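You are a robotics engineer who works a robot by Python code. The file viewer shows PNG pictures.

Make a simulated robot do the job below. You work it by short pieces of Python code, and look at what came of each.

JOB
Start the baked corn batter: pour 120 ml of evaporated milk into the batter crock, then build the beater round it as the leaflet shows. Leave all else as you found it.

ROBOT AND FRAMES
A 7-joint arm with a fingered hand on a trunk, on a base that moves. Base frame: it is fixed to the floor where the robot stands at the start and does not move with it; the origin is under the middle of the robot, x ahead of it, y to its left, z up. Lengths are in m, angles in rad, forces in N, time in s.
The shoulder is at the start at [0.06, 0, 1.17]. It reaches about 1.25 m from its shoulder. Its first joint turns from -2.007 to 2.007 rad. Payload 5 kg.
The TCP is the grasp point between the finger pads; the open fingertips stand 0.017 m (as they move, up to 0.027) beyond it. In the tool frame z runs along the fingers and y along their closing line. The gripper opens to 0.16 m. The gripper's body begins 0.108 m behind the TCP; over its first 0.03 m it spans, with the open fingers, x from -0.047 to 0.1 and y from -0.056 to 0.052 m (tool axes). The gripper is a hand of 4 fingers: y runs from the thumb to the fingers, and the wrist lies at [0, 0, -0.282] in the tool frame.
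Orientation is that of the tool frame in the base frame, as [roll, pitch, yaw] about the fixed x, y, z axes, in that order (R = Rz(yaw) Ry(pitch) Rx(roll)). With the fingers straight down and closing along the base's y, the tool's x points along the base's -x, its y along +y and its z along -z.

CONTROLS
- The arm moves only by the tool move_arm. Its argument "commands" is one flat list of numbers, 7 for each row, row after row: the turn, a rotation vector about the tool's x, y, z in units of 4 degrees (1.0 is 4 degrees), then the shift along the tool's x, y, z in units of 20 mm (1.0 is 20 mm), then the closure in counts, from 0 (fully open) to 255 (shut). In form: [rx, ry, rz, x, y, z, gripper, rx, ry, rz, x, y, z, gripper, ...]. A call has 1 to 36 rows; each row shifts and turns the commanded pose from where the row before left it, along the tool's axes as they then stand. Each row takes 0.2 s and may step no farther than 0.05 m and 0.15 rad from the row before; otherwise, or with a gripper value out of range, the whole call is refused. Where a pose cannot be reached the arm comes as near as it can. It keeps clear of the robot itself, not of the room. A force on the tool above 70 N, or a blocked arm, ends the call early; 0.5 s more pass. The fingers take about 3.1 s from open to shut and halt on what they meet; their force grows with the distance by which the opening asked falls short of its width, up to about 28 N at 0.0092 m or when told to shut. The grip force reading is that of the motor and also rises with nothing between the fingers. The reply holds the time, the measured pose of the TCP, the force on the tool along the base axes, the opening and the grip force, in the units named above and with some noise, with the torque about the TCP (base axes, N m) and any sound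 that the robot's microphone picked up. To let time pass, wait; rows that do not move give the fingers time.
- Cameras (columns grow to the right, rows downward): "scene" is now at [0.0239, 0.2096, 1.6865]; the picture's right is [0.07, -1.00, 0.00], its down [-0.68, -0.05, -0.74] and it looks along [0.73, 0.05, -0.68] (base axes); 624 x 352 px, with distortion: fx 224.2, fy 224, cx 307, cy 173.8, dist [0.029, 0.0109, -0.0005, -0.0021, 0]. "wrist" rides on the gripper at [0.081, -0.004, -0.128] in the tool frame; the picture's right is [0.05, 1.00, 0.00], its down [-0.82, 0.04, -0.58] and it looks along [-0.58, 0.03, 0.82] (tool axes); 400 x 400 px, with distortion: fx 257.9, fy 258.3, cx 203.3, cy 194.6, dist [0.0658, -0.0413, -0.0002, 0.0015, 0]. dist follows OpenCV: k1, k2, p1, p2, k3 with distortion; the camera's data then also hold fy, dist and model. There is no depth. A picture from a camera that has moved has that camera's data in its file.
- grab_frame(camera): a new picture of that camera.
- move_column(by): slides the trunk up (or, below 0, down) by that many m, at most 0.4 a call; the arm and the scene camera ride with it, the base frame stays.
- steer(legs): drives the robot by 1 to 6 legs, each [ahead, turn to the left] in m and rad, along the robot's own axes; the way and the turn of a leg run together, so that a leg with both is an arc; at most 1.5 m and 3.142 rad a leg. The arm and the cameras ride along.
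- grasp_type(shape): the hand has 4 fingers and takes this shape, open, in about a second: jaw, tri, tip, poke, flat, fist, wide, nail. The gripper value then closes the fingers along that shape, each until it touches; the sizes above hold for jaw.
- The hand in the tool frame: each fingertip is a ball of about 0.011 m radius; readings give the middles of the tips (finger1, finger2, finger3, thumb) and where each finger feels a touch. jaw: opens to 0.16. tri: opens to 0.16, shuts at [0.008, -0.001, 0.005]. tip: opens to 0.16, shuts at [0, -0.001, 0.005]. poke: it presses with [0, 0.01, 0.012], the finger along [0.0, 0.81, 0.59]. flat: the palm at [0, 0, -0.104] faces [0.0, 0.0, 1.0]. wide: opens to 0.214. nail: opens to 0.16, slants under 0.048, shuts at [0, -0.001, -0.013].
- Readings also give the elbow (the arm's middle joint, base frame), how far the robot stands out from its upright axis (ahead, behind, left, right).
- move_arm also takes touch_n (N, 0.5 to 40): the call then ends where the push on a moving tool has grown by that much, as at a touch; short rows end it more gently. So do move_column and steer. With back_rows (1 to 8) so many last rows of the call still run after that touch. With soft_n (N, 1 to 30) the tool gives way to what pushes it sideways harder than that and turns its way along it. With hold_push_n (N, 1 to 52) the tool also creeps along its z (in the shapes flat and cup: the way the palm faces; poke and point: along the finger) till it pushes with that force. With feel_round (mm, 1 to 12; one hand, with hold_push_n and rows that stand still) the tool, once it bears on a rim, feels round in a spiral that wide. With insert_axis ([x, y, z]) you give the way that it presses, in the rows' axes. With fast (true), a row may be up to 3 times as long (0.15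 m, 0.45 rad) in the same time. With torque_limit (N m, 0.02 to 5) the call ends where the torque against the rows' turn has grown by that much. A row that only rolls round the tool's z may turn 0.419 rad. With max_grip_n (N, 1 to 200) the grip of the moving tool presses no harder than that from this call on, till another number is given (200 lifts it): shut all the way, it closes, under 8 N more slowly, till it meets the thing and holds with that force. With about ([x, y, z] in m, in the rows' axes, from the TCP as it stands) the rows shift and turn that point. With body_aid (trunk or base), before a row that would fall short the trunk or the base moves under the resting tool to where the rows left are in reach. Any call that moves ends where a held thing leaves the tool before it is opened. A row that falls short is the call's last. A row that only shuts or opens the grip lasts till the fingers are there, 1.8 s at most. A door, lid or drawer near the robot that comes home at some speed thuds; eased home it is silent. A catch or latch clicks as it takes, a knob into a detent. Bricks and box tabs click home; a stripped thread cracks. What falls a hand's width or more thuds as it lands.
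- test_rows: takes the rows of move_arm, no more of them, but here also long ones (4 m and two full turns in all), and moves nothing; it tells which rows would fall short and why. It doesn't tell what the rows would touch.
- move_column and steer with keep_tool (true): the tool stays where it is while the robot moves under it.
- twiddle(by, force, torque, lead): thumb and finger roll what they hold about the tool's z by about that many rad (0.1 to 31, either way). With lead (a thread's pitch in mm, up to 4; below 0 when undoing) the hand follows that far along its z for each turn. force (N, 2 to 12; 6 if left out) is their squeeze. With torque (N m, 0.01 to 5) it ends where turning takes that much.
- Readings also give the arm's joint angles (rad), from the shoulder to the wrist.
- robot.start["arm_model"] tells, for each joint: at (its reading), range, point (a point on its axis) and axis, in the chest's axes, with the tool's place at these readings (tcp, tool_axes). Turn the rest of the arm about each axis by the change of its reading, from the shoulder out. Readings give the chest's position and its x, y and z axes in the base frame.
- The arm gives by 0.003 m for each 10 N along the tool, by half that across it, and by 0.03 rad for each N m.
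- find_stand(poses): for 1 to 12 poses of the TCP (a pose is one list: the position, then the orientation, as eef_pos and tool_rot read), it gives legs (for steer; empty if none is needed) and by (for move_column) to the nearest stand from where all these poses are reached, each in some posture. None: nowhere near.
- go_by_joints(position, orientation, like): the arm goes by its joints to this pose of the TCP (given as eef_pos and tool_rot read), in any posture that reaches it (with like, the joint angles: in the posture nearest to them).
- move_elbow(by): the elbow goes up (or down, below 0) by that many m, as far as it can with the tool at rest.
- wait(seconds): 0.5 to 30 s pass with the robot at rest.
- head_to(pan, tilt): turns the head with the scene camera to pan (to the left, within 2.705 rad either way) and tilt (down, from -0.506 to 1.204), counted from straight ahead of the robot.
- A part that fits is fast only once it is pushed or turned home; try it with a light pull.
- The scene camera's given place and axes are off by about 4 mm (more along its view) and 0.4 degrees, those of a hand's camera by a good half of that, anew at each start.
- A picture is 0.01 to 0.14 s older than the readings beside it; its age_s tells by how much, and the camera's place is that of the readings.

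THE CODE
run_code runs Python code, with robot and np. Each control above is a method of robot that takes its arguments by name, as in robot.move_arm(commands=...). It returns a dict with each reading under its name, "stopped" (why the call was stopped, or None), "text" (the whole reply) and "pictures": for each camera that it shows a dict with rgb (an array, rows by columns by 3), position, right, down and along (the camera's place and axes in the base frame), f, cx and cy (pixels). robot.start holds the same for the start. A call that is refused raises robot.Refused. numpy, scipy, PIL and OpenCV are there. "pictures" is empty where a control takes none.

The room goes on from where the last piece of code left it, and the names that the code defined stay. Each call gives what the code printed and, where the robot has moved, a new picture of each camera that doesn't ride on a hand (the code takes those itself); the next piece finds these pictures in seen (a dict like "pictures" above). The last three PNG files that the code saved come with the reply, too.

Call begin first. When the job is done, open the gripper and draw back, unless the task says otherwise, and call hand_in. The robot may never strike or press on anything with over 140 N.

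Request:
begin()

```text
The code runs in /workdir/runs/start0.
time: 0.0
eef_pos: [0.2352, 0.5925, 0.9987]
tool_rot: [-3.139, 0.001, 3.141]
wrist_force: [0.7, -0.7, 0.4]
moment: [0.02, 0.01, -0.02]
gripper_width: 0.1599
gripper_force: 0.1
shape: jaw
fingertips: [[0.0303, 0.0899, 0.007], [-0.0003, 0.0897, 0.0065], [-0.0297, 0.0904, 0.0072], [0.0001, -0.0922, 0.004]]
joint angles: [-0.798, 0.574, 0.627, 1.902, -0.454, 0.81, 0.098]
elbow: [0.2514, 0.2327, 1.568]
trunk travel left (down, up): [-0.525, 0.465]
robot x, y, heading: [-0.0014, 0.0019, 0.0]
stands out: [0.327, 0.31, 0.696, 0.35]
chest position: [0.0003, 0.0005, 1.1703]
chest axes: [[1.0, 0.0, 0.0], [0.0, 1.0, -0.0003], [0.0, 0.0003, 1.0]]
head pan, tilt: [0.07, 0.744]
at 0 s; pictures: scene
```

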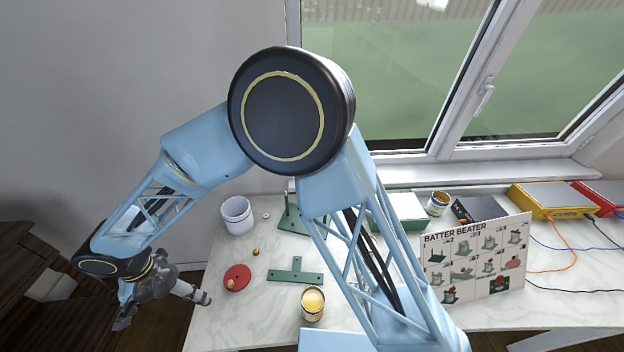

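```python
from PIL import Image
import cv2, json
print({k:v for k,v in robot.start.items() if k not in('pictures','text')})
def save(p,name,scale=2,crop=None):
    im=p['rgb'] if isinstance(p,dict) else p
    if crop: im=im[crop[1]:crop[3],crop[0]:crop[2]]
    Image.fromarray(im).resize((int(im.shape[1]*scale),int(im.shape[0]*scale)),Image.LANCZOS).save(name+'.png')
p=robot.start['pictures']['scene']
print({k:v for k,v in p.items() if k!='rgb'})
save(p,'s0',4,(180,170,624,352))
r=robot.grab_frame(camera='wrist')
print(r['text'])
save(r['pictures']['wrist'],'w0')
```

```text
{'stopped': None, 'time': 0.0, 'eef_pos': [0.2352, 0.5925, 0.9987], 'tool_rot': [-3.139, 0.001, 3.141], 'wrist_force': [0.7, -0.7, 0.4], 'moment': [0.02, 0.01, -0.02], 'gripper_width': 0.1599, 'gripper_force': 0.1, 'shape': 'jaw', 'fingertips': [[0.0303, 0.0899, 0.007], [-0.0003, 0.0897, 0.0065], [-0.0297, 0.0904, 0.0072], [0.0001, -0.0922, 0.004]], 'joint angles': [-0.798, 0.574, 0.627, 1.902, -0.454, 0.81, 0.098], 'elbow': [0.2514, 0.2327, 1.568], 'trunk travel left (down, up)': [-0.525, 0.465], 'robot x, y, heading': [-0.0014, 0.0019, 0.0], 'stands out': [0.327, 0.31, 0.696, 0.35], 'chest position': [0.0003, 0.0005, 1.1703], 'chest axes': [[1.0, 0.0, 0.0], [0.0, 1.0, -0.0003], [0.0, 0.0003, 1.0]], 'head pan, tilt': [0.07, 0.744], 'arm_model': {'at': [-0.79831, 0.57386, 0.62692, 1.90223, -0.45466, 0.81053, 0.09861], 'range': [[-1.95477, 1.95477], [-0.31416, 2.70526], [-2.56563, 2.56563], [0.03491, 2.56563], [-2.86234, 2.86234], [-2.00713, 2.00713], [-3.00197, 3.00197]], 'point': [[0.06, -0.0003, -0.0999], [0.06, -0.0004, 0.0001], [0.1167, 0.0578, 0.1259], [0.2514, 0.2324, 0.4004], [0.2571, 0.3672, 0.3269], [0.2346, 0.5933, 0.1111], [0.2345, 0.5933, 0.0411]], 'axis': [[0.0, 0.0003, -1.0], [-0.7162,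 0.6979, 0.0002], [0.3789, 0.3886, 0.8399], [-0.9239, 0.2122, 0.3186], [-0.0719, 0.7214, -0.6888], [-0.9951, -0.0989, 0.0002], [-0.0003, 0.0003, -1.0]], 'slides': [False, False, False, False, False, False, False], 'tcp': [0.2345, 0.5933, -0.1706], 'tool_axes': [[-1.0, -0.0005, 0.0003], [-0.0005, 1.0, 0.0003], [-0.0003, 0.0003, -1.0]]}}
{'position': array([0.0239, 0.2096, 1.6865]), 'right': array([ 7.000e-02, -9.975e-01,  3.000e-04]), 'down': array([-0.6758, -0.0477, -0.7355]), 'along': array([ 0.7337,  0.0513, -0.6775]), 'f': 224.2, 'cx': 307.0, 'cy': 173.8, 'fy': 224.0, 'dist': array([ 0.029 ,  0.0109, -0.0005, -0.0021,  0.    ]), 'model': 'radial', 'age_s': 0.087}
taken
at 0 s; pictures: s0.png, w0.png
```

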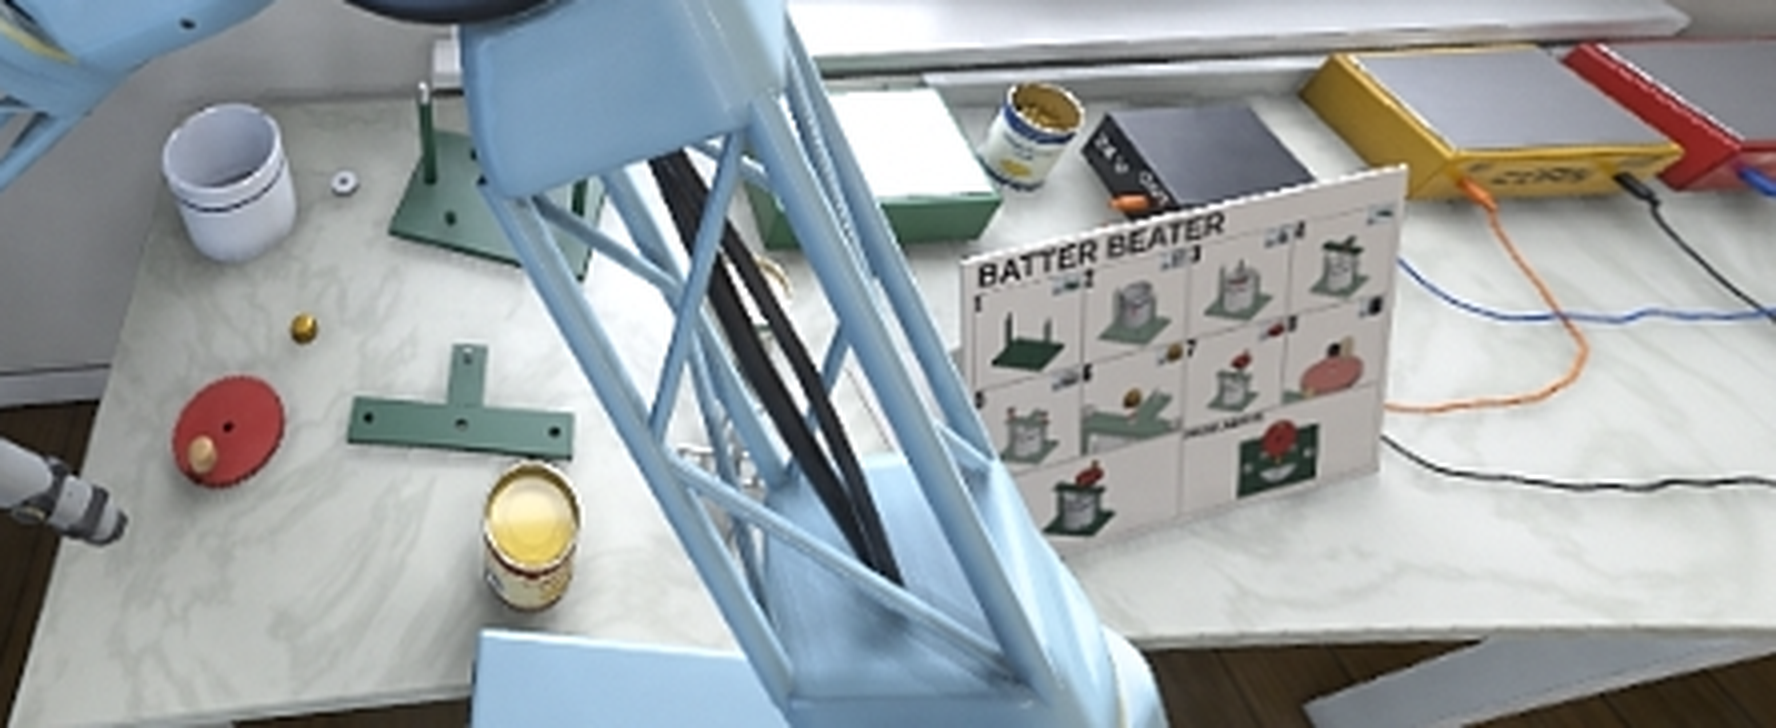

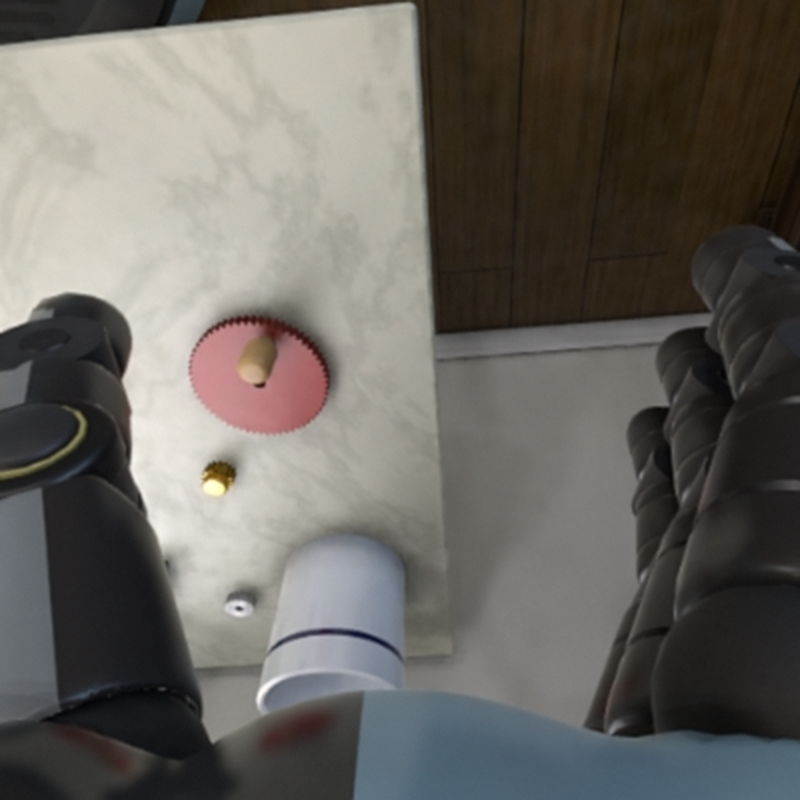

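```python
from scipy.spatial.transform import Rotation as Rot
np.set_printoptions(precision=4,suppress=True,linewidth=150)
def ray(p,u,v):
    K=np.array([[p['f'],0,p['cx']],[0,p.get('fy',p['f']),p['cy']],[0,0,1]])
    x,y=cv2.undistortPoints(np.array([[[u,v]]],float),K,np.array(p['dist'],float))[0,0]
    d=np.array(p['right'])*x+np.array(p['down'])*y+np.array(p['along'])
    return np.array(p['position']),d/np.linalg.norm(d)
def onz(p,u,v,z):
    o,d=ray(p,u,v); return o+d*(z-o[2])/d[2]
def proj(p,X):
    X=np.atleast_2d(np.array(X,float))-np.array(p['position'])
    c=np.stack([X@p['right'],X@p['down'],X@p['along']],1)
    K=np.array([[p['f'],0,p['cx']],[0,p.get('fy',p['f']),p['cy']],[0,0,1]])
    return cv2.projectPoints(c,np.zeros(3),np.zeros(3),K,np.array(p['dist'],float))[0][:,0]
def tri(obs):
    A=np.zeros((3,3));b=np.zeros(3);rs=[ray(*o) for o in obs]
    for o,d in rs:
        M=np.eye(3)-np.outer(d,d);A+=M;b+=M@o
    X=np.linalg.solve(A,b)
    return X,[round(float(np.linalg.norm(np.cross(X-o,d))),4) for o,d in rs]
S0=robot.start['pictures']['scene'];W0=r['pictures']['wrist']
print({k:v for k,v in W0.items() if k!='rgb'})
def sc(u,v):return (180+u/4-.375,170+v/4-.375)
print(tri([(S0,*sc(343,181)),(W0,119.5,303)]))
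print(tri([(S0,*sc(303,325)),(W0,108,240)]))
print(tri([(S0,*sc(228,427)),(W0,129.5,191)]))
print(tri([(S0,*sc(160,107)),(W0,225,327)]))
print(r.keys())
```

```text
{'position': array([0.1526, 0.5904, 1.1264]), 'right': array([-0.0524,  0.9986,  0.0002]), 'down': array([0.8154, 0.0426, 0.5774]), 'along': array([ 0.5766,  0.0304, -0.8165]), 'f': 257.9, 'cx': 203.3, 'cy': 194.6, 'fy': 258.3, 'dist': array([ 0.0658, -0.0413, -0.0002,  0.0015,  0.    ]), 'model': 'radial', 'age_s': 0.086}
(array([0.656 , 0.4476, 0.8193]), [0.0058, 0.0058])
(array([0.4725, 0.4516, 0.8214]), [0.0044, 0.0044])
(array([0.3678, 0.4975, 0.8241]), [0.0022, 0.0022])
(array([0.7408, 0.6839, 0.8268]), [0.0186, 0.0186])
dict_keys(['stopped', 'text', 'taken', 'pictures'])
at 0 s; pictures: none, as the robot has not moved
```

```python
for n,(u,v) in dict(leafBR=(1378,470),leafBL=(1000,560),crock=(240,235),milk=(530,585),tin2=(1015,175),baseFL=(388,236),baseFR=(585,278),brL=(367,418),brC=(460,424),brR=(555,432),brT=(467,355),box1=(765,250),box2=(985,240),near1=(20,725),near2=(1700,625),far=(180,105)).items():
    print(n,onz(S0,*sc(u,v),0.81))
r=robot.head_to(pan=-0.5,tilt=0.85)
print(r['text'])
print(r['pictures'].keys())
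S=robot.grab_frame(camera='scene')['pictures']['scene']
save(S,'s1',3)
```

```text
leafBR [ 0.4221 -0.5543  0.81  ]
leafBL [ 0.3144 -0.1939  0.81  ]
crock [0.5862 0.5553 0.81  ]
milk [0.264  0.2081 0.81  ]
tin2 [ 0.7353 -0.3504  0.81  ]
baseFL [0.5958 0.3878 0.81  ]
baseFR [0.5576 0.1638 0.81  ]
brL [0.3921 0.3727 0.81  ]
brC [0.3924 0.2825 0.81  ]
brR [0.3911 0.1911 0.81  ]
brT [0.4614 0.2832 0.81  ]
box1 [ 0.6074 -0.0374  0.81  ]
box2 [ 0.6395 -0.2858  0.81  ]
near1 [0.1513 0.5909 0.81  ]
near2 [ 0.3301 -0.7151  0.81  ]
far [0.7743 0.6898 0.81  ]
time: 1.4
eef_pos: [0.2351, 0.5926, 0.9986]
tool_rot: [-3.139, 0.001, 3.141]
wrist_force: [-0.1, 0.6, -0.3]
moment: [0.0, 0.07, 0.02]
gripper_width: 0.1599
gripper_force: 0.1
shape: jaw
fingertips: [[0.0303, 0.0899, 0.007], [-0.0003, 0.0897, 0.0065], [-0.0297, 0.0904, 0.0072], [0.0001, -0.0922, 0.004]]
joint angles: [-0.798, 0.574, 0.627, 1.902, -0.454, 0.81, 0.099]
elbow: [0.2514, 0.2327, 1.568]
trunk travel left (down, up): [-0.525, 0.465]
robot x, y, heading: [-0.0014, 0.0019, 0.0]
stands out: [0.327, 0.31, 0.696, 0.35]
chest position: [0.0003, 0.0005, 1.1703]
chest axes: [[1.0, 0.0, 0.0], [0.0, 1.0, -0.0003], [0.0, 0.0003, 1.0]]
head pan, tilt: [-0.501, 0.852]
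dict_keys([])
at 1 s; pictures: scene, s1.png
```

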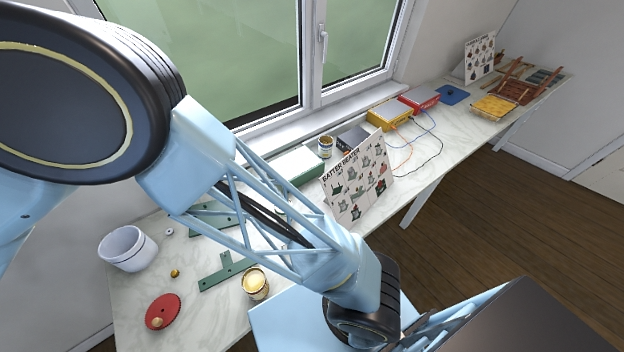

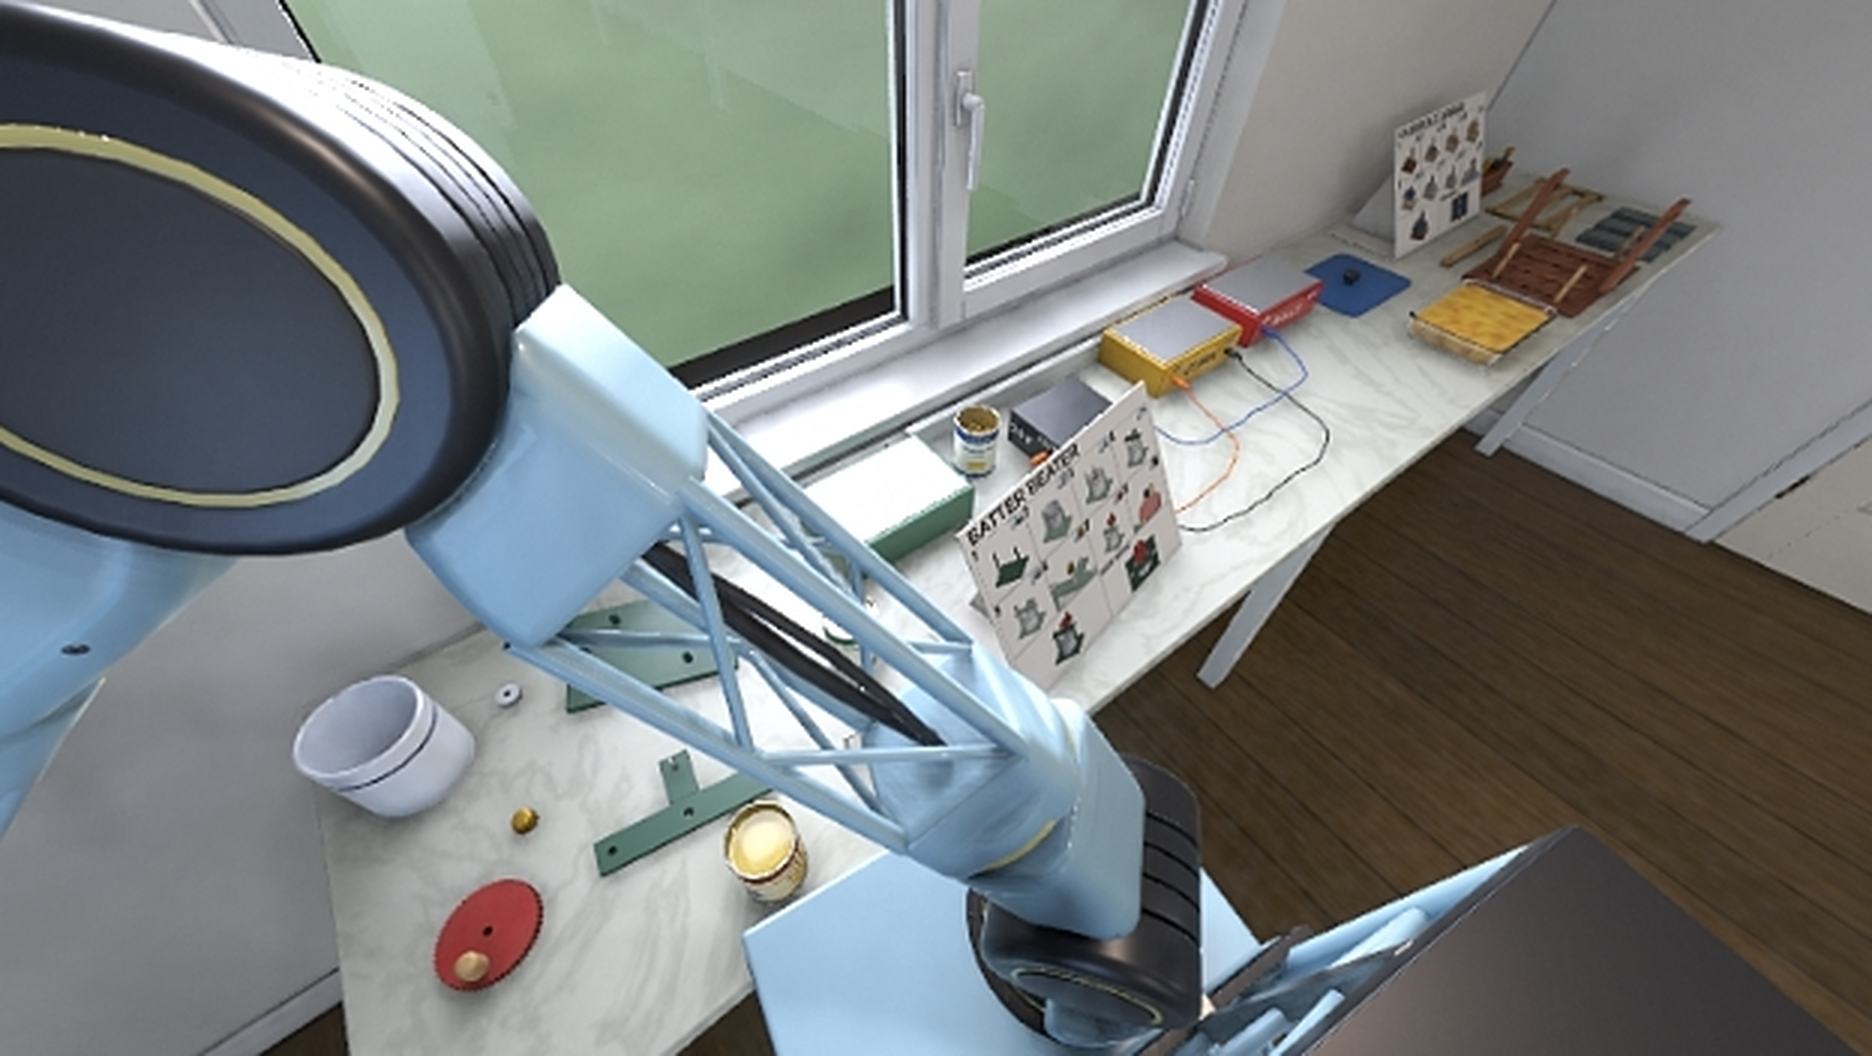

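```python
ST={'g':0,'r':r}
def upd(r):
    if 'eef_pos' in r: ST['r']=r
    return r
def pose():
    r=ST['r'];return np.array(r['eef_pos']),Rot.from_euler('xyz',r['tool_rot']).as_matrix()
def mkrows(p0,R0,p1,R1,g,step=0.04,astep=0.12,n=None):
    rv=Rot.from_matrix(R0.T@R1).as_rotvec()
    if n is None: n=int(max(1,np.ceil(np.linalg.norm(p1-p0)/step),np.ceil(np.linalg.norm(rv)/astep)))
    rows=[];R=R0.copy()
    for i in range(n):
        d=R.T@(p1-p0)/n
        rows.append(list(rv/n/np.radians(4))+list(d/0.02)+[g])
        R=R@Rot.from_rotvec(rv/n).as_matrix()
    return rows
def flat(rows): return [float(x) for r in rows for x in r]
def brief(r):
    ks=['time','eef_pos','tool_rot','wrist_force','moment','gripper_width','gripper_force','joint angles']
    print(' | '.join(f"{k}={r[k]}" for k in ks if k in r), '| STOP:' ,r.get('stopped'))
    t=r['text'].split('\n')
    ex=[l for l in t if not any(l.startswith(k) for k in ks+['shape','fingertips','elbow','trunk travel','robot x','stands out','chest','head pan'])]
    if ex: print('   ',ex)
def go(p=None,R=None,g=None,step=0.04,astep=0.12,n=None,q=False,extra=0,**kw):
    p0,R0=pose()
    p=p0 if p is None else np.array(p,float); R=R0 if R is None else R
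    if g is not None: ST['g']=g
    rows=mkrows(p0,R0,p,R,ST['g'],step,astep,n)+[[0]*6+[ST['g']]]*extra
    for i in range(0,len(rows),36):
        r=upd(robot.move_arm(commands=flat(rows[i:i+36]),**kw))
        if r['stopped']: break
    if not q or r['stopped']: brief(r)
    return r
def test(p,R):
    p0,R0=pose()
    rows=mkrows(p0,R0,np.array(p,float),R,ST['g'],0.06,0.2)
    print(robot.test_rows(commands=flat(rows))['text'])
def Rz(a):return Rot.from_euler('z',a,degrees=True).as_matrix()
def Ry(a):return Rot.from_euler('y',a,degrees=True).as_matrix()
def Rx(a):return Rot.from_euler('x',a,degrees=True).as_matrix()
RD=np.diag([-1.,1,-1])
def wf(name=None,scale=2,rot=False):
    p=robot.grab_frame(camera='wrist')['pictures']['wrist']
    if name: save(p['rgb'][::-1,::-1] if rot else p,name,scale)
    return p
def sf(name=None,scale=3,crop=None):
    p=robot.grab_frame(camera='scene')['pictures']['scene']
    if name: save(p,name,scale,crop)
    return p
upd(robot.head_to(pan=0.0,tilt=1.0))
go([0.30,0.58,1.15],RD)
R=Ry(20)@RD
print(R[:,2])
test([0.45,0.35,1.15],R)
```

```text
time=4.2 | eef_pos=[0.3005, 0.5811, 1.1491] | tool_rot=[-3.141, -0.001, -3.14] | wrist_force=[0.1, -0.3, -0.3] | moment=[-0.03, 0.03, -0.01] | gripper_width=0.1599 | gripper_force=0.1 | joint angles=[-0.628, 0.417, 0.709, 1.756, -0.302, 1.08, -0.133] | STOP: None
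    ["joints allow a turn about the tool's z of: [3.491, -3.491]"]
[-0.342   0.     -0.9397]
every row is in reach
fingertips at the last pose, as now bent (base frame): [[0.419, 0.44, 1.156], [0.447, 0.44, 1.145], [0.475, 0.44, 1.135], [0.448, 0.258, 1.147]]
at 4 s; pictures: scene
```

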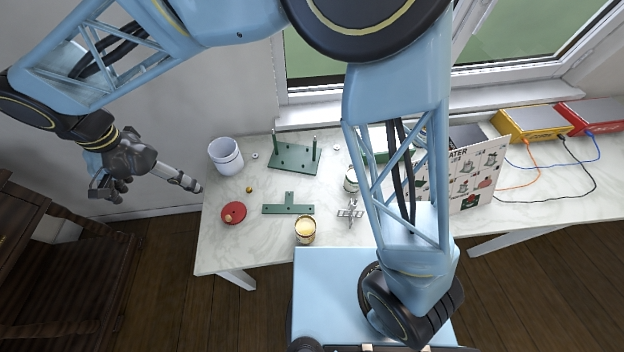

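```python
S2=sf('s2',5,(185,110,420,280))
go([0.42,0.42,1.12],Ry(20)@RD)
W1=wf('w1',2.5,True)
go([0.42,0.15,1.12],Ry(20)@RD)
W2=wf('w2',2.5,True)
```

```text
time=5.9 | eef_pos=[0.4191, 0.4194, 1.1193] | tool_rot=[3.132, -0.347, -3.141] | wrist_force=[-0.4, -0.4, 0.1] | moment=[-0.03, -0.01, 0.01] | gripper_width=0.1599 | gripper_force=0.1 | joint angles=[-0.166, 0.457, 0.737, 1.833, -0.03, 1.178, -0.672] | STOP: None
    ["joints allow a turn about the tool's z of: [4.014, -3.316]"]
time=7.7 | eef_pos=[0.4196, 0.1486, 1.1238] | tool_rot=[3.141, -0.353, -3.137] | wrist_force=[0.4, -0.1, 0.1] | moment=[-0.02, 0.01, 0.01] | gripper_width=0.1599 | gripper_force=0.1 | joint angles=[0.279, 0.157, 0.642, 2.164, 0.033, 1.182, -1.22] | STOP: None
    ["joints allow a turn about the tool's z of: [4.189, -3.142]"]
at 8 s; pictures: scene, s2.png, w1.png, w2.png
```

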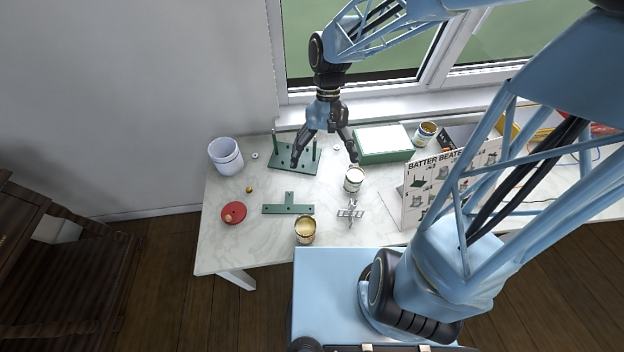

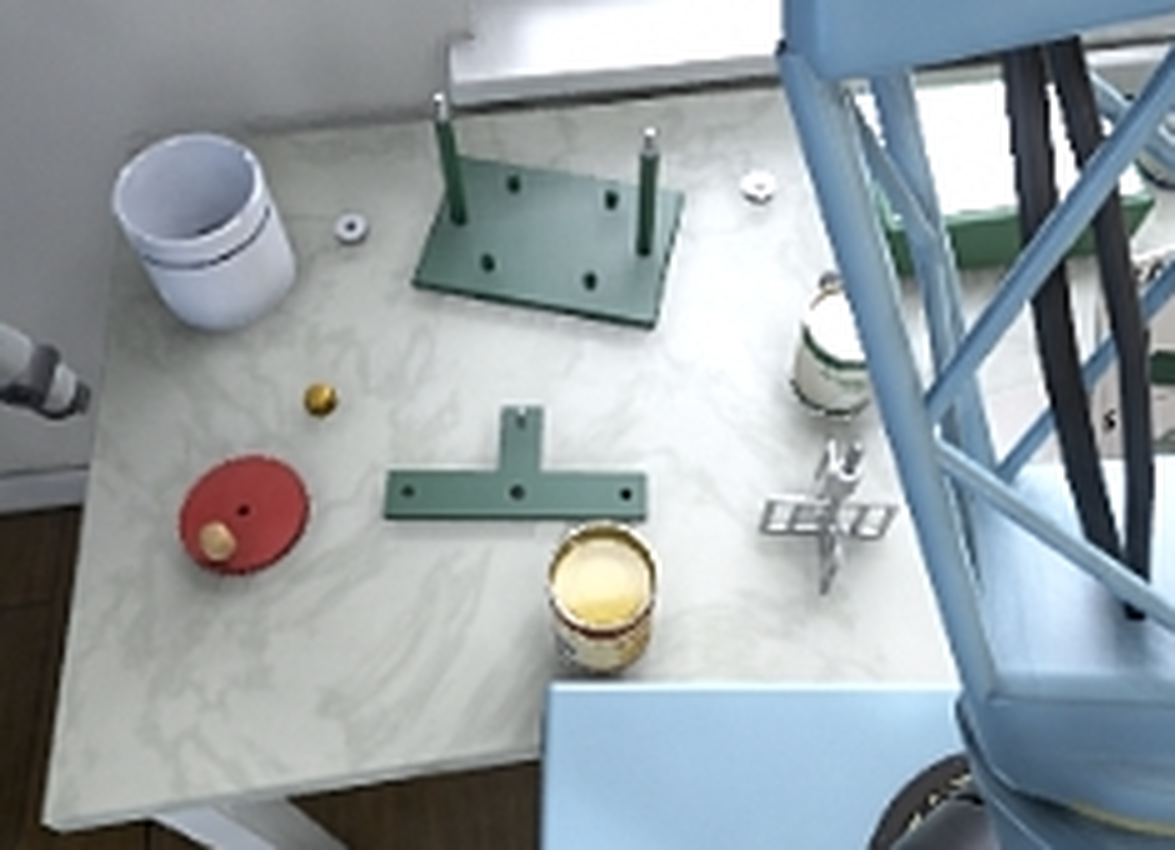

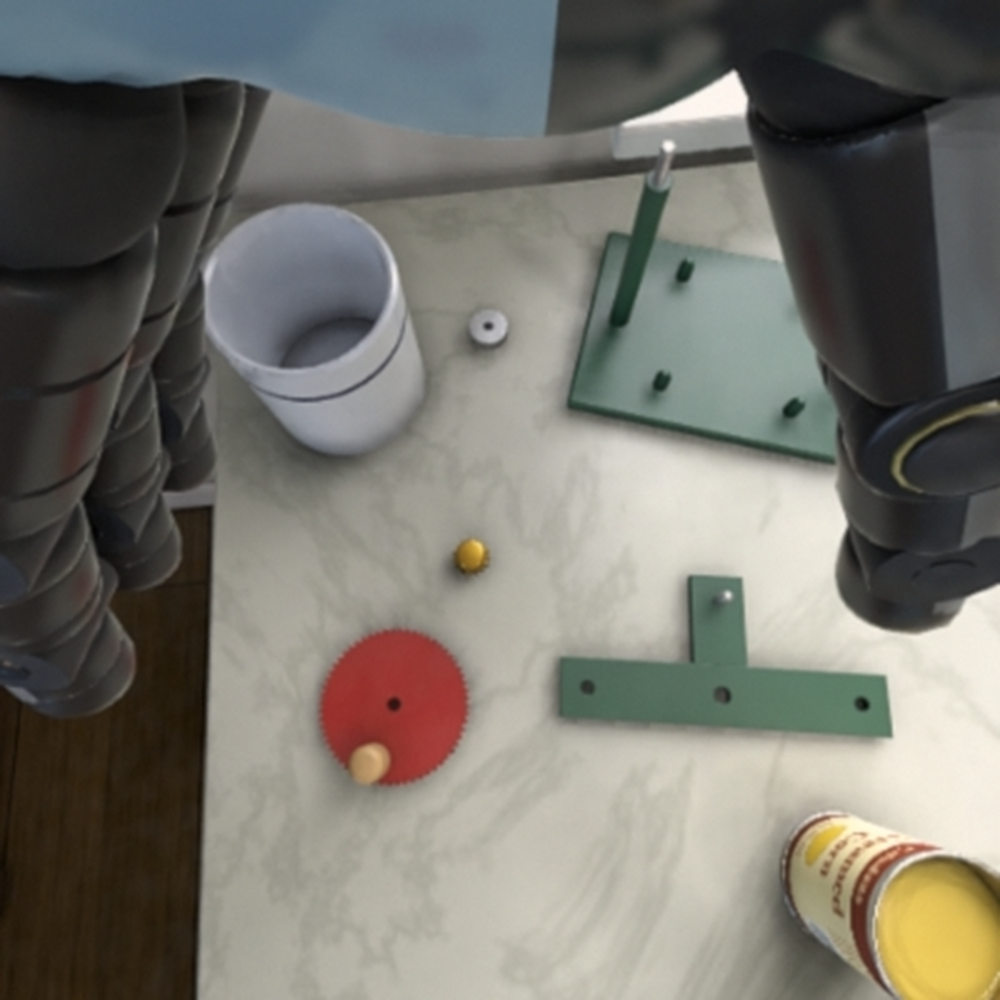

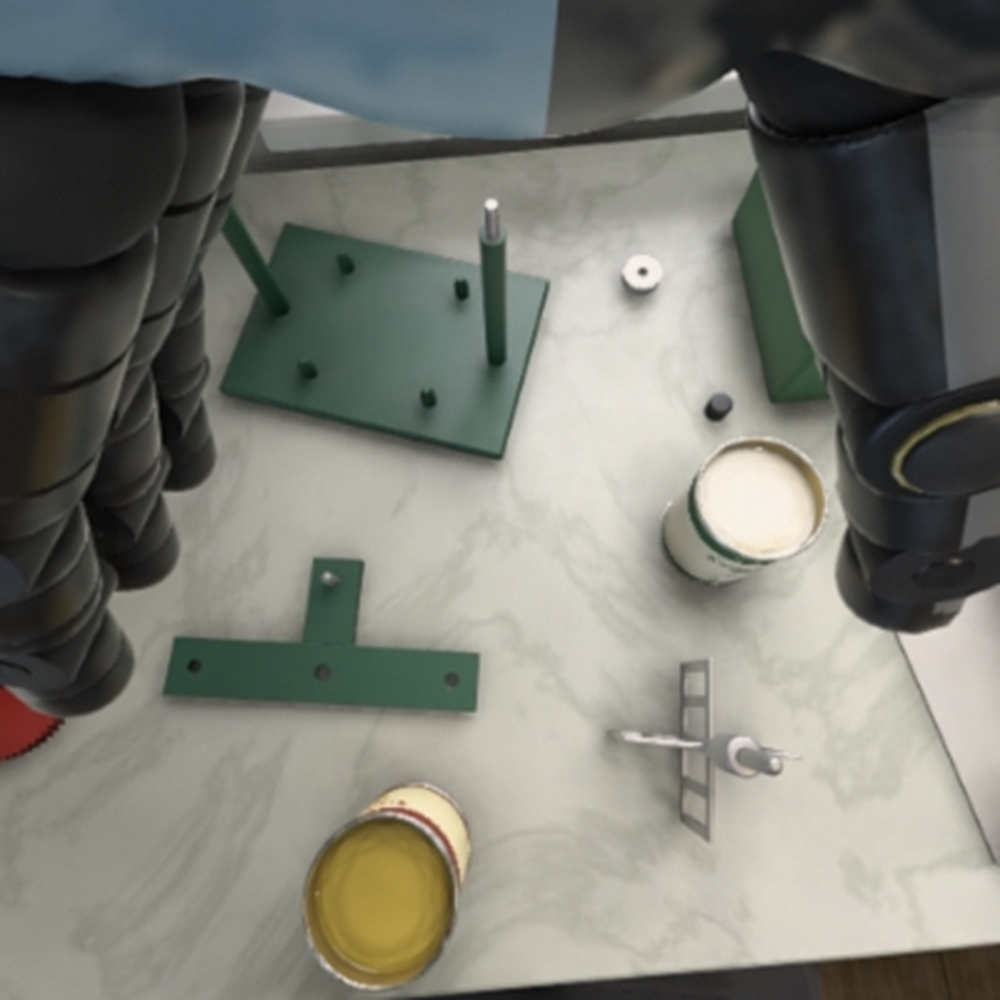

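```python
Sn=seen['scene']
save(Sn,'s3',5,(330,100,520,250))
for n,a,b in [('TR',(1405,165),(1143,381)),('TL',(962,258),(956,534)),('BR',(1378,470),(1183,547))]:
    print(n,tri([(S0,*sc(*a)),(S,b[0]/3-.33,b[1]/3-.33)]))
print(onz(Sn,402,229,0.81))
def wp(u,v,s=2.5): return (399-(u/s-0.5+0.5/s),399-(v/s-0.5+0.5/s))
for n,a,b in [('brL',(587,687),(194,666)),('brC',(722,694),(323,672)),('brR',(862,704),(451,679)),('baseFL',(569,403),(221,388)),('baseBL',(610,233),(286,224)),('pegtop',(725,596),(327,577)),('postLbase',(619,323),(280,313))]:
    print(n,tri([(W1,*wp(*a)),(W2,*wp(*b))]))
```

```text
TR (array([ 0.5654, -0.5105,  1.066 ]), [0.0007, 0.0007])
TL (array([ 0.4337, -0.1118,  1.079 ]), [0.0008, 0.0008])
BR (array([ 0.4209, -0.5528,  0.8111]), [0.0007, 0.0007])
[ 0.3051 -0.1679  0.81  ]
brL (array([0.392 , 0.3603, 0.805 ]), [0.0006, 0.0006])
brC (array([0.3919, 0.2698, 0.8055]), [0.0004, 0.0004])
brR (array([0.3909, 0.1798, 0.8072]), [0.0008, 0.0008])
baseFL (array([0.6036, 0.3751, 0.8053]), [0.001, 0.001])
baseBL (array([0.7569, 0.3435, 0.804 ]), [0.0004, 0.0004])
pegtop (array([0.4556, 0.27  , 0.8238]), [0.0006, 0.0006])
postLbase (array([0.6715, 0.3369, 0.8072]), [0.0001, 0.0001])
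at 8 s; pictures: s3.png
```

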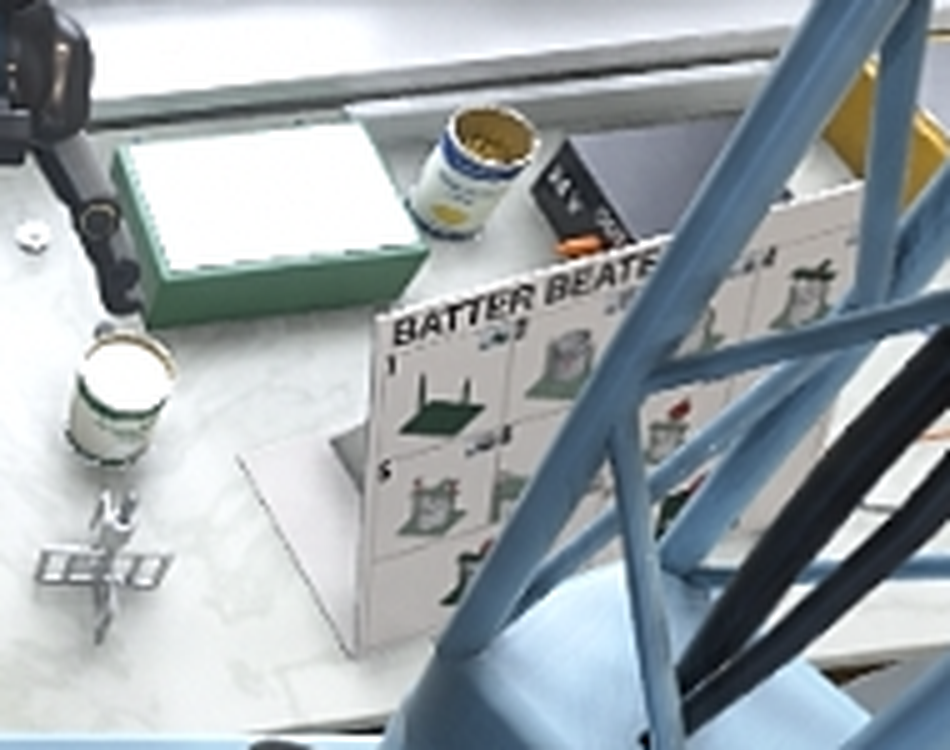

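```python
CAMP=np.array([0.081,-0.004,-0.128])
go([0.42,0.12,1.2],RD,q=True)
go([0.33,-0.36,1.2],Rz(18)@RD)
n=np.array([-0.823,-0.268,0.5]);LC=np.array([0.428,-0.332,0.94])
RL=Rz(18)@Ry(-25)@RD
cam=LC+0.33*n
test(cam-RL@CAMP,RL)
go(cam-RL@CAMP,RL)
L0=wf('l0',3,True)
```

```text
time=13.8 | eef_pos=[0.3981, 0.0005, 1.1998] | tool_rot=[-3.137, 0.004, -3.066] | wrist_force=[-0.2, -0.6, 0.3] | moment=[-0.01, -0.01, -0.02] | gripper_width=0.1599 | gripper_force=0.1 | joint angles=[-0.639, -0.314, -0.515, 2.332, -0.176, 1.089, -1.417] | STOP: None
    ["out of reach, approached as far as the arm can: row 4 (row 4: the arm would meet the robot's body; short by 0.027 m and 0.017 rad)", "joints allow a turn about the tool's z of: [0.0, -1.571]"]
would fall short: row 1, 2, 3, 4, 5, 6, 7, 8 (row 1: the arm would meet the robot's body; short by 0.054 m and 0.07 rad; another posture of the arm reaches the last pose; with body_aid the robot looks for a place from which the rows are in reach)
fingertips at the last pose, as now bent (base frame): [[0.225, -0.3, 1.006], [0.251, -0.292, 1.019], [0.277, -0.283, 1.031], [0.307, -0.465, 1.02]]
time=14.1 | eef_pos=[0.3983, 0.0006, 1.1998] | tool_rot=[-3.136, 0.004, -3.066] | wrist_force=[0.5, 0.1, 0.1] | moment=[0.0, 0.0, 0.0] | gripper_width=0.1599 | gripper_force=0.1 | joint angles=[-0.639, -0.312, -0.513, 2.332, -0.176, 1.089, -1.415] | STOP: None
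    ["out of reach, approached as far as the arm can: row 1 (row 1: the arm would meet the robot's body; short by 0.04 m and 0.052 rad)", "joints allow a turn about the tool's z of: [0.0, -1.571]"]
at 14 s; pictures: scene, l0.png
```

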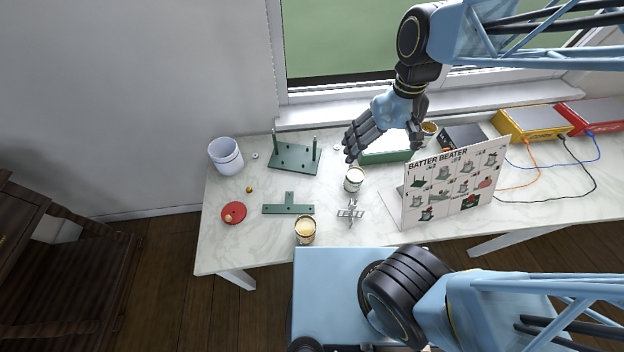

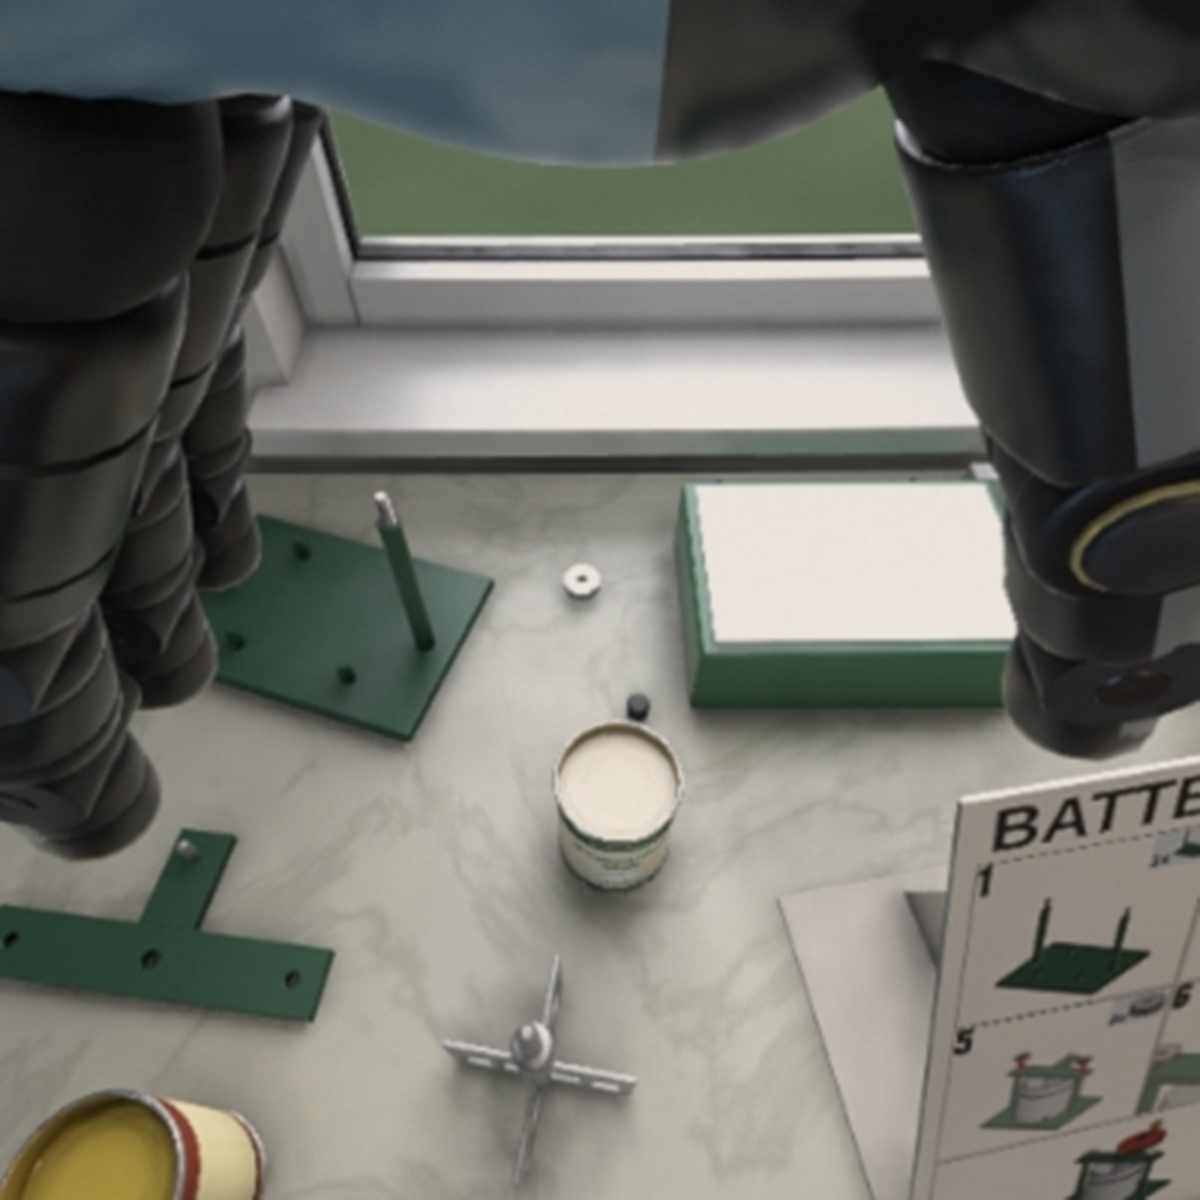

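```python
AM=robot.start['arm_model']
A_at=np.array(AM['at']);A_p=np.array(AM['point']);A_ax=np.array(AM['axis']);A_ax/=np.linalg.norm(A_ax,axis=1)[:,None];A_rng=np.array(AM['range'])
def fk(q,chest=None,all=False):
    r=ST['r']
    Rc=np.array(r['chest axes']).T; pc=np.array(r['chest position'])
    if chest is not None: pc,Rc=chest
    R=np.eye(3);t=np.zeros(3);pts=[]
    for i in range(7):
        pts.append(Rc@(R@A_p[i]+t)+pc)
        Ri=Rot.from_rotvec(A_ax[i]*(q[i]-A_at[i])).as_matrix()
        ti=A_p[i]-Ri@A_p[i]
        t=R@ti+t;R=R@Ri
    P=Rc@(R@np.array(AM['tcp'])+t)+pc;RR=Rc@R@np.array(AM['tool_axes']).T
    return (P,RR,np.array(pts)) if all else (P,RR)
print(fk(ST['r']['joint angles'],all=True),pose())
from scipy.optimize import least_squares
def ik(p,R,q0,chest=None,w=0.01):
    q0=np.clip(np.array(q0,float),A_rng[:,0]+.011,A_rng[:,1]-.011)
    def f(q):
        P,RR=fk(q,chest);return np.r_[(P-p)*3,Rot.from_matrix(RR@R.T).as_rotvec(),w*(q-q0)]
    s=least_squares(f,q0,bounds=(A_rng[:,0]+.01,A_rng[:,1]-.01))
    return s.x,float(np.linalg.norm(s.fun[:6]))
print(fk(np.zeros(7),all=True))
upd(robot.head_to(pan=2.6,tilt=0.9));sf('b1',1.5)
upd(robot.head_to(pan=-2.6,tilt=0.9));sf('b2',1.5)
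upd(robot.head_to(pan=0,tilt=1.0))
print(ST['r']['text'])
```

```text
(array([0.3975, 0.0011, 1.1994]), array([[-0.9973, -0.0732,  0.0014],
       [-0.0732,  0.9973, -0.0042],
       [-0.0011, -0.0043, -1.    ]]), array([[ 0.0597,  0.0004,  1.07  ],
       [ 0.0597,  0.0003,  1.17  ],
       [ 0.0227, -0.0271,  1.3125],
       [-0.0219, -0.0867,  1.6567],
       [ 0.1263, -0.0602,  1.6261],
       [ 0.397 ,  0.0023,  1.4811],
       [ 0.3971,  0.002 ,  1.4111]])) (array([0.3983, 0.0006, 1.1998]), array([[-0.9971, -0.0755,  0.0044],
       [-0.0755,  0.9971, -0.0053],
       [-0.004 , -0.0056, -1.    ]]))
(array([0.0599, 0.0001, 2.4117]), array([[ 0.    , -1.    ,  0.0002],
       [ 1.    ,  0.    , -0.0001],
       [ 0.0001,  0.0002,  1.    ]]), array([[0.0597, 0.0004, 1.07  ],
       [0.0596, 0.0003, 1.17  ],
       [0.0596, 0.0003, 1.3198],
       [0.1029, 0.0003, 1.6692],
       [0.0598, 0.0002, 1.8167],
       [0.0597, 0.0001, 2.13  ],
       [0.0598, 0.0002, 2.2   ]]))
time: 24.0
eef_pos: [0.3982, 0.0006, 1.1998]
tool_rot: [-3.136, 0.004, -3.066]
wrist_force: [-0.3, -1.3, -0.2]
moment: [0.03, 0.01, 0.04]
gripper_width: 0.1599
gripper_force: 0.1
shape: jaw
fingertips: [[0.0303, 0.0905, 0.0061], [-0.0001, 0.0904, 0.0056], [-0.0307, 0.0903, 0.0064], [0.0001, -0.0922, 0.004]]
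joint angles: [-0.639, -0.312, -0.513, 2.332, -0.176, 1.089, -1.415]
elbow: [-0.0221, -0.0873, 1.6574]
trunk travel left (down, up): [-0.525, 0.465]
robot x, y, heading: [-0.0014, 0.0019, 0.0]
stands out: [0.455, 0.31, 0.35, 0.35]
chest position: [-0.0003, 0.0007, 1.1699]
chest axes: [[1.0, 0.0, 0.0], [0.0, 1.0, -0.0001], [0.0, 0.0001, 1.0]]
head pan, tilt: [0.0, 1.0]
at 24 s; pictures: scene, b1.png, b2.png
```

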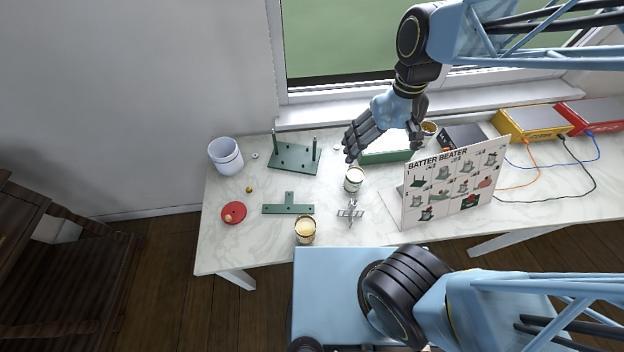

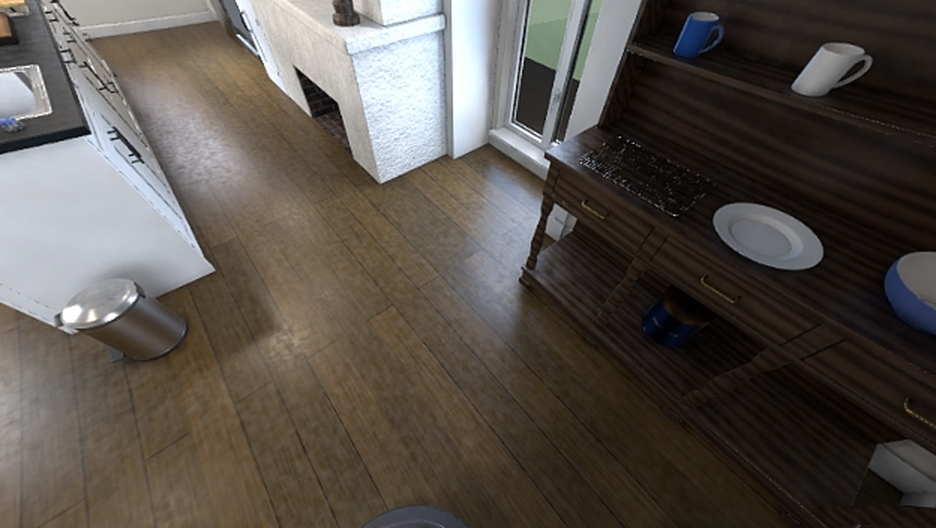

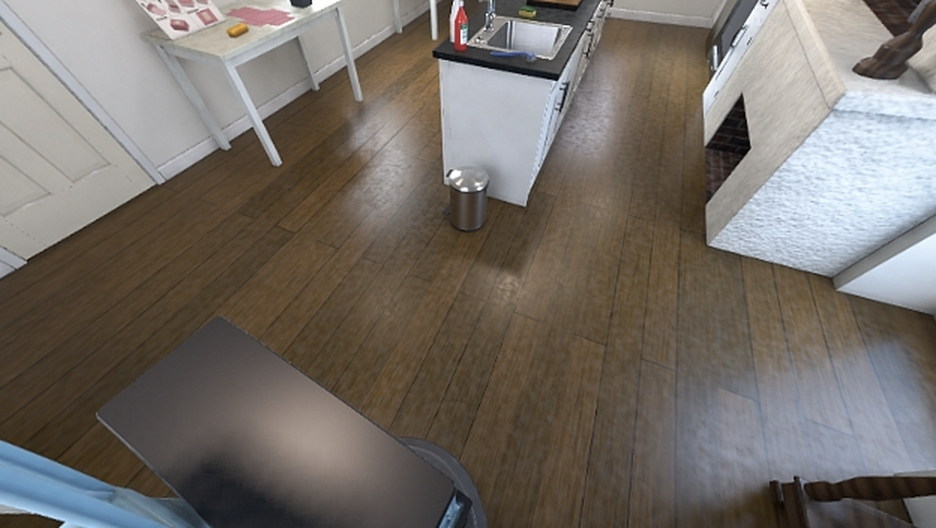

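```python
def go(p=None,R=None,g=None,step=0.04,astep=0.12,n=None,q=False,extra=0,**kw):
    p0,R0=pose()
    p=p0 if p is None else np.array(p,float); R=R0 if R is None else R
    if g is not None: ST['g']=g
    rows=mkrows(p0,R0,p,R,ST['g'],step,astep,n)+[[0]*6+[ST['g']]]*extra
    for i in range(0,len(rows),36):
        r=upd(robot.move_arm(commands=flat(rows[i:i+36]),**kw))
        bad='out of reach' in r['text']
        if r['stopped'] or bad: break
    if not q or r['stopped'] or bad: brief(r)
    if bad or (r['stopped'] and 'touch_n' not in kw and 'hold_push_n' not in kw and 'torque_limit' not in kw): raise RuntimeError('move did not finish')
    return r
def gj(p,R,like=None):
    kw={} if like is None else {'like':[float(x) for x in like]}
    r=upd(robot.go_by_joints(position=[float(x) for x in p],orientation=[float(x) for x in Rot.from_matrix(R).as_euler('xyz')],**kw));brief(r);return r
r=upd(robot.steer(legs=[[-0.2,0]]));print(r['text'])
q,e=ik(np.array([0.33,-0.1,1.22]),RD,[0.2,0.2,0,2,0,1,-1.3]);print(q,e)
```

```text
time: 25.9
eef_pos: [0.1971, 0.0014, 1.2002]
tool_rot: [-3.136, 0.004, -3.066]
wrist_force: [0.5, 0.4, 0.0]
moment: [-0.01, 0.0, -0.01]
gripper_width: 0.1599
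gripper_force: 0.0
shape: jaw
fingertips: [[0.0303, 0.0905, 0.0061], [-0.0001, 0.0904, 0.0056], [-0.0307, 0.0903, 0.0064], [0.0001, -0.0922, 0.004]]
joint angles: [-0.639, -0.312, -0.513, 2.332, -0.178, 1.089, -1.415]
elbow: [-0.2215, -0.09, 1.6552]
trunk travel left (down, up): [-0.525, 0.465]
robot x, y, heading: [-0.1995, 0.0022, -0.004]
stands out: [0.455, 0.31, 0.35, 0.35]
chest position: [-0.1999, 0.001, 1.1703]
chest axes: [[1.0, 0.0, 0.0003], [0.0, 1.0, -0.0001], [-0.0003, 0.0001, 1.0]]
head pan, tilt: [0.0, 1.0]
[ 0.2088  0.0118 -0.0021  2.0226 -0.0003  1.1072 -1.7813] 8.096139216710952e-05
at 26 s; pictures: scene
```

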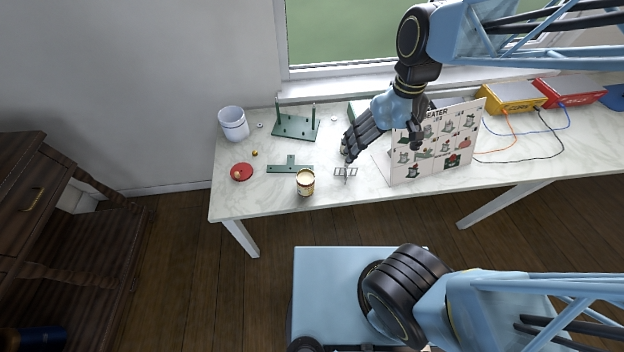

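```python
P=np.array([0.27,-0.38,1.18])
q,e=ik(P,RL,[0.7,0.2,0,2,0,0.6,-2]);print(q,e)
gj(P,RL,q)
test(cam-RL@CAMP,RL)
go(cam-RL@CAMP,RL)
L0=wf('l0',3,True)
```

```text
[ 1.7267  0.1893  0.8576  2.0405  0.3528  0.8459 -2.992 ] 0.0011500104693252867
time=36.8 | eef_pos=[0.2709, -0.3812, 1.1793] | tool_rot=[-3.14, 0.437, -2.825] | wrist_force=[0.0, 0.7, 0.4] | moment=[0.02, 0.03, 0.02] | gripper_width=0.1599 | gripper_force=0.1 | joint angles=[1.723, 0.187, 0.852, 2.042, 0.358, 0.845, -2.998] | STOP: None
every row is in reach
fingertips at the last pose, as now bent (base frame): [[0.224, -0.298, 1.006], [0.25, -0.289, 1.019], [0.276, -0.281, 1.031], [0.305, -0.463, 1.02]]
time=38.2 | eef_pos=[0.2754, -0.3768, 1.0244] | tool_rot=[-3.14, 0.437, -2.825] | wrist_force=[-0.7, -0.1, 0.9] | moment=[-0.01, 0.01, 0.02] | gripper_width=0.1599 | gripper_force=0.0 | joint angles=[1.637, 0.459, 0.829, 2.175, 0.155, 0.485, -2.909] | STOP: None
    ["joints allow a turn about the tool's z of: [6.283, -0.698]"]
at 38 s; pictures: scene, l0.png
```

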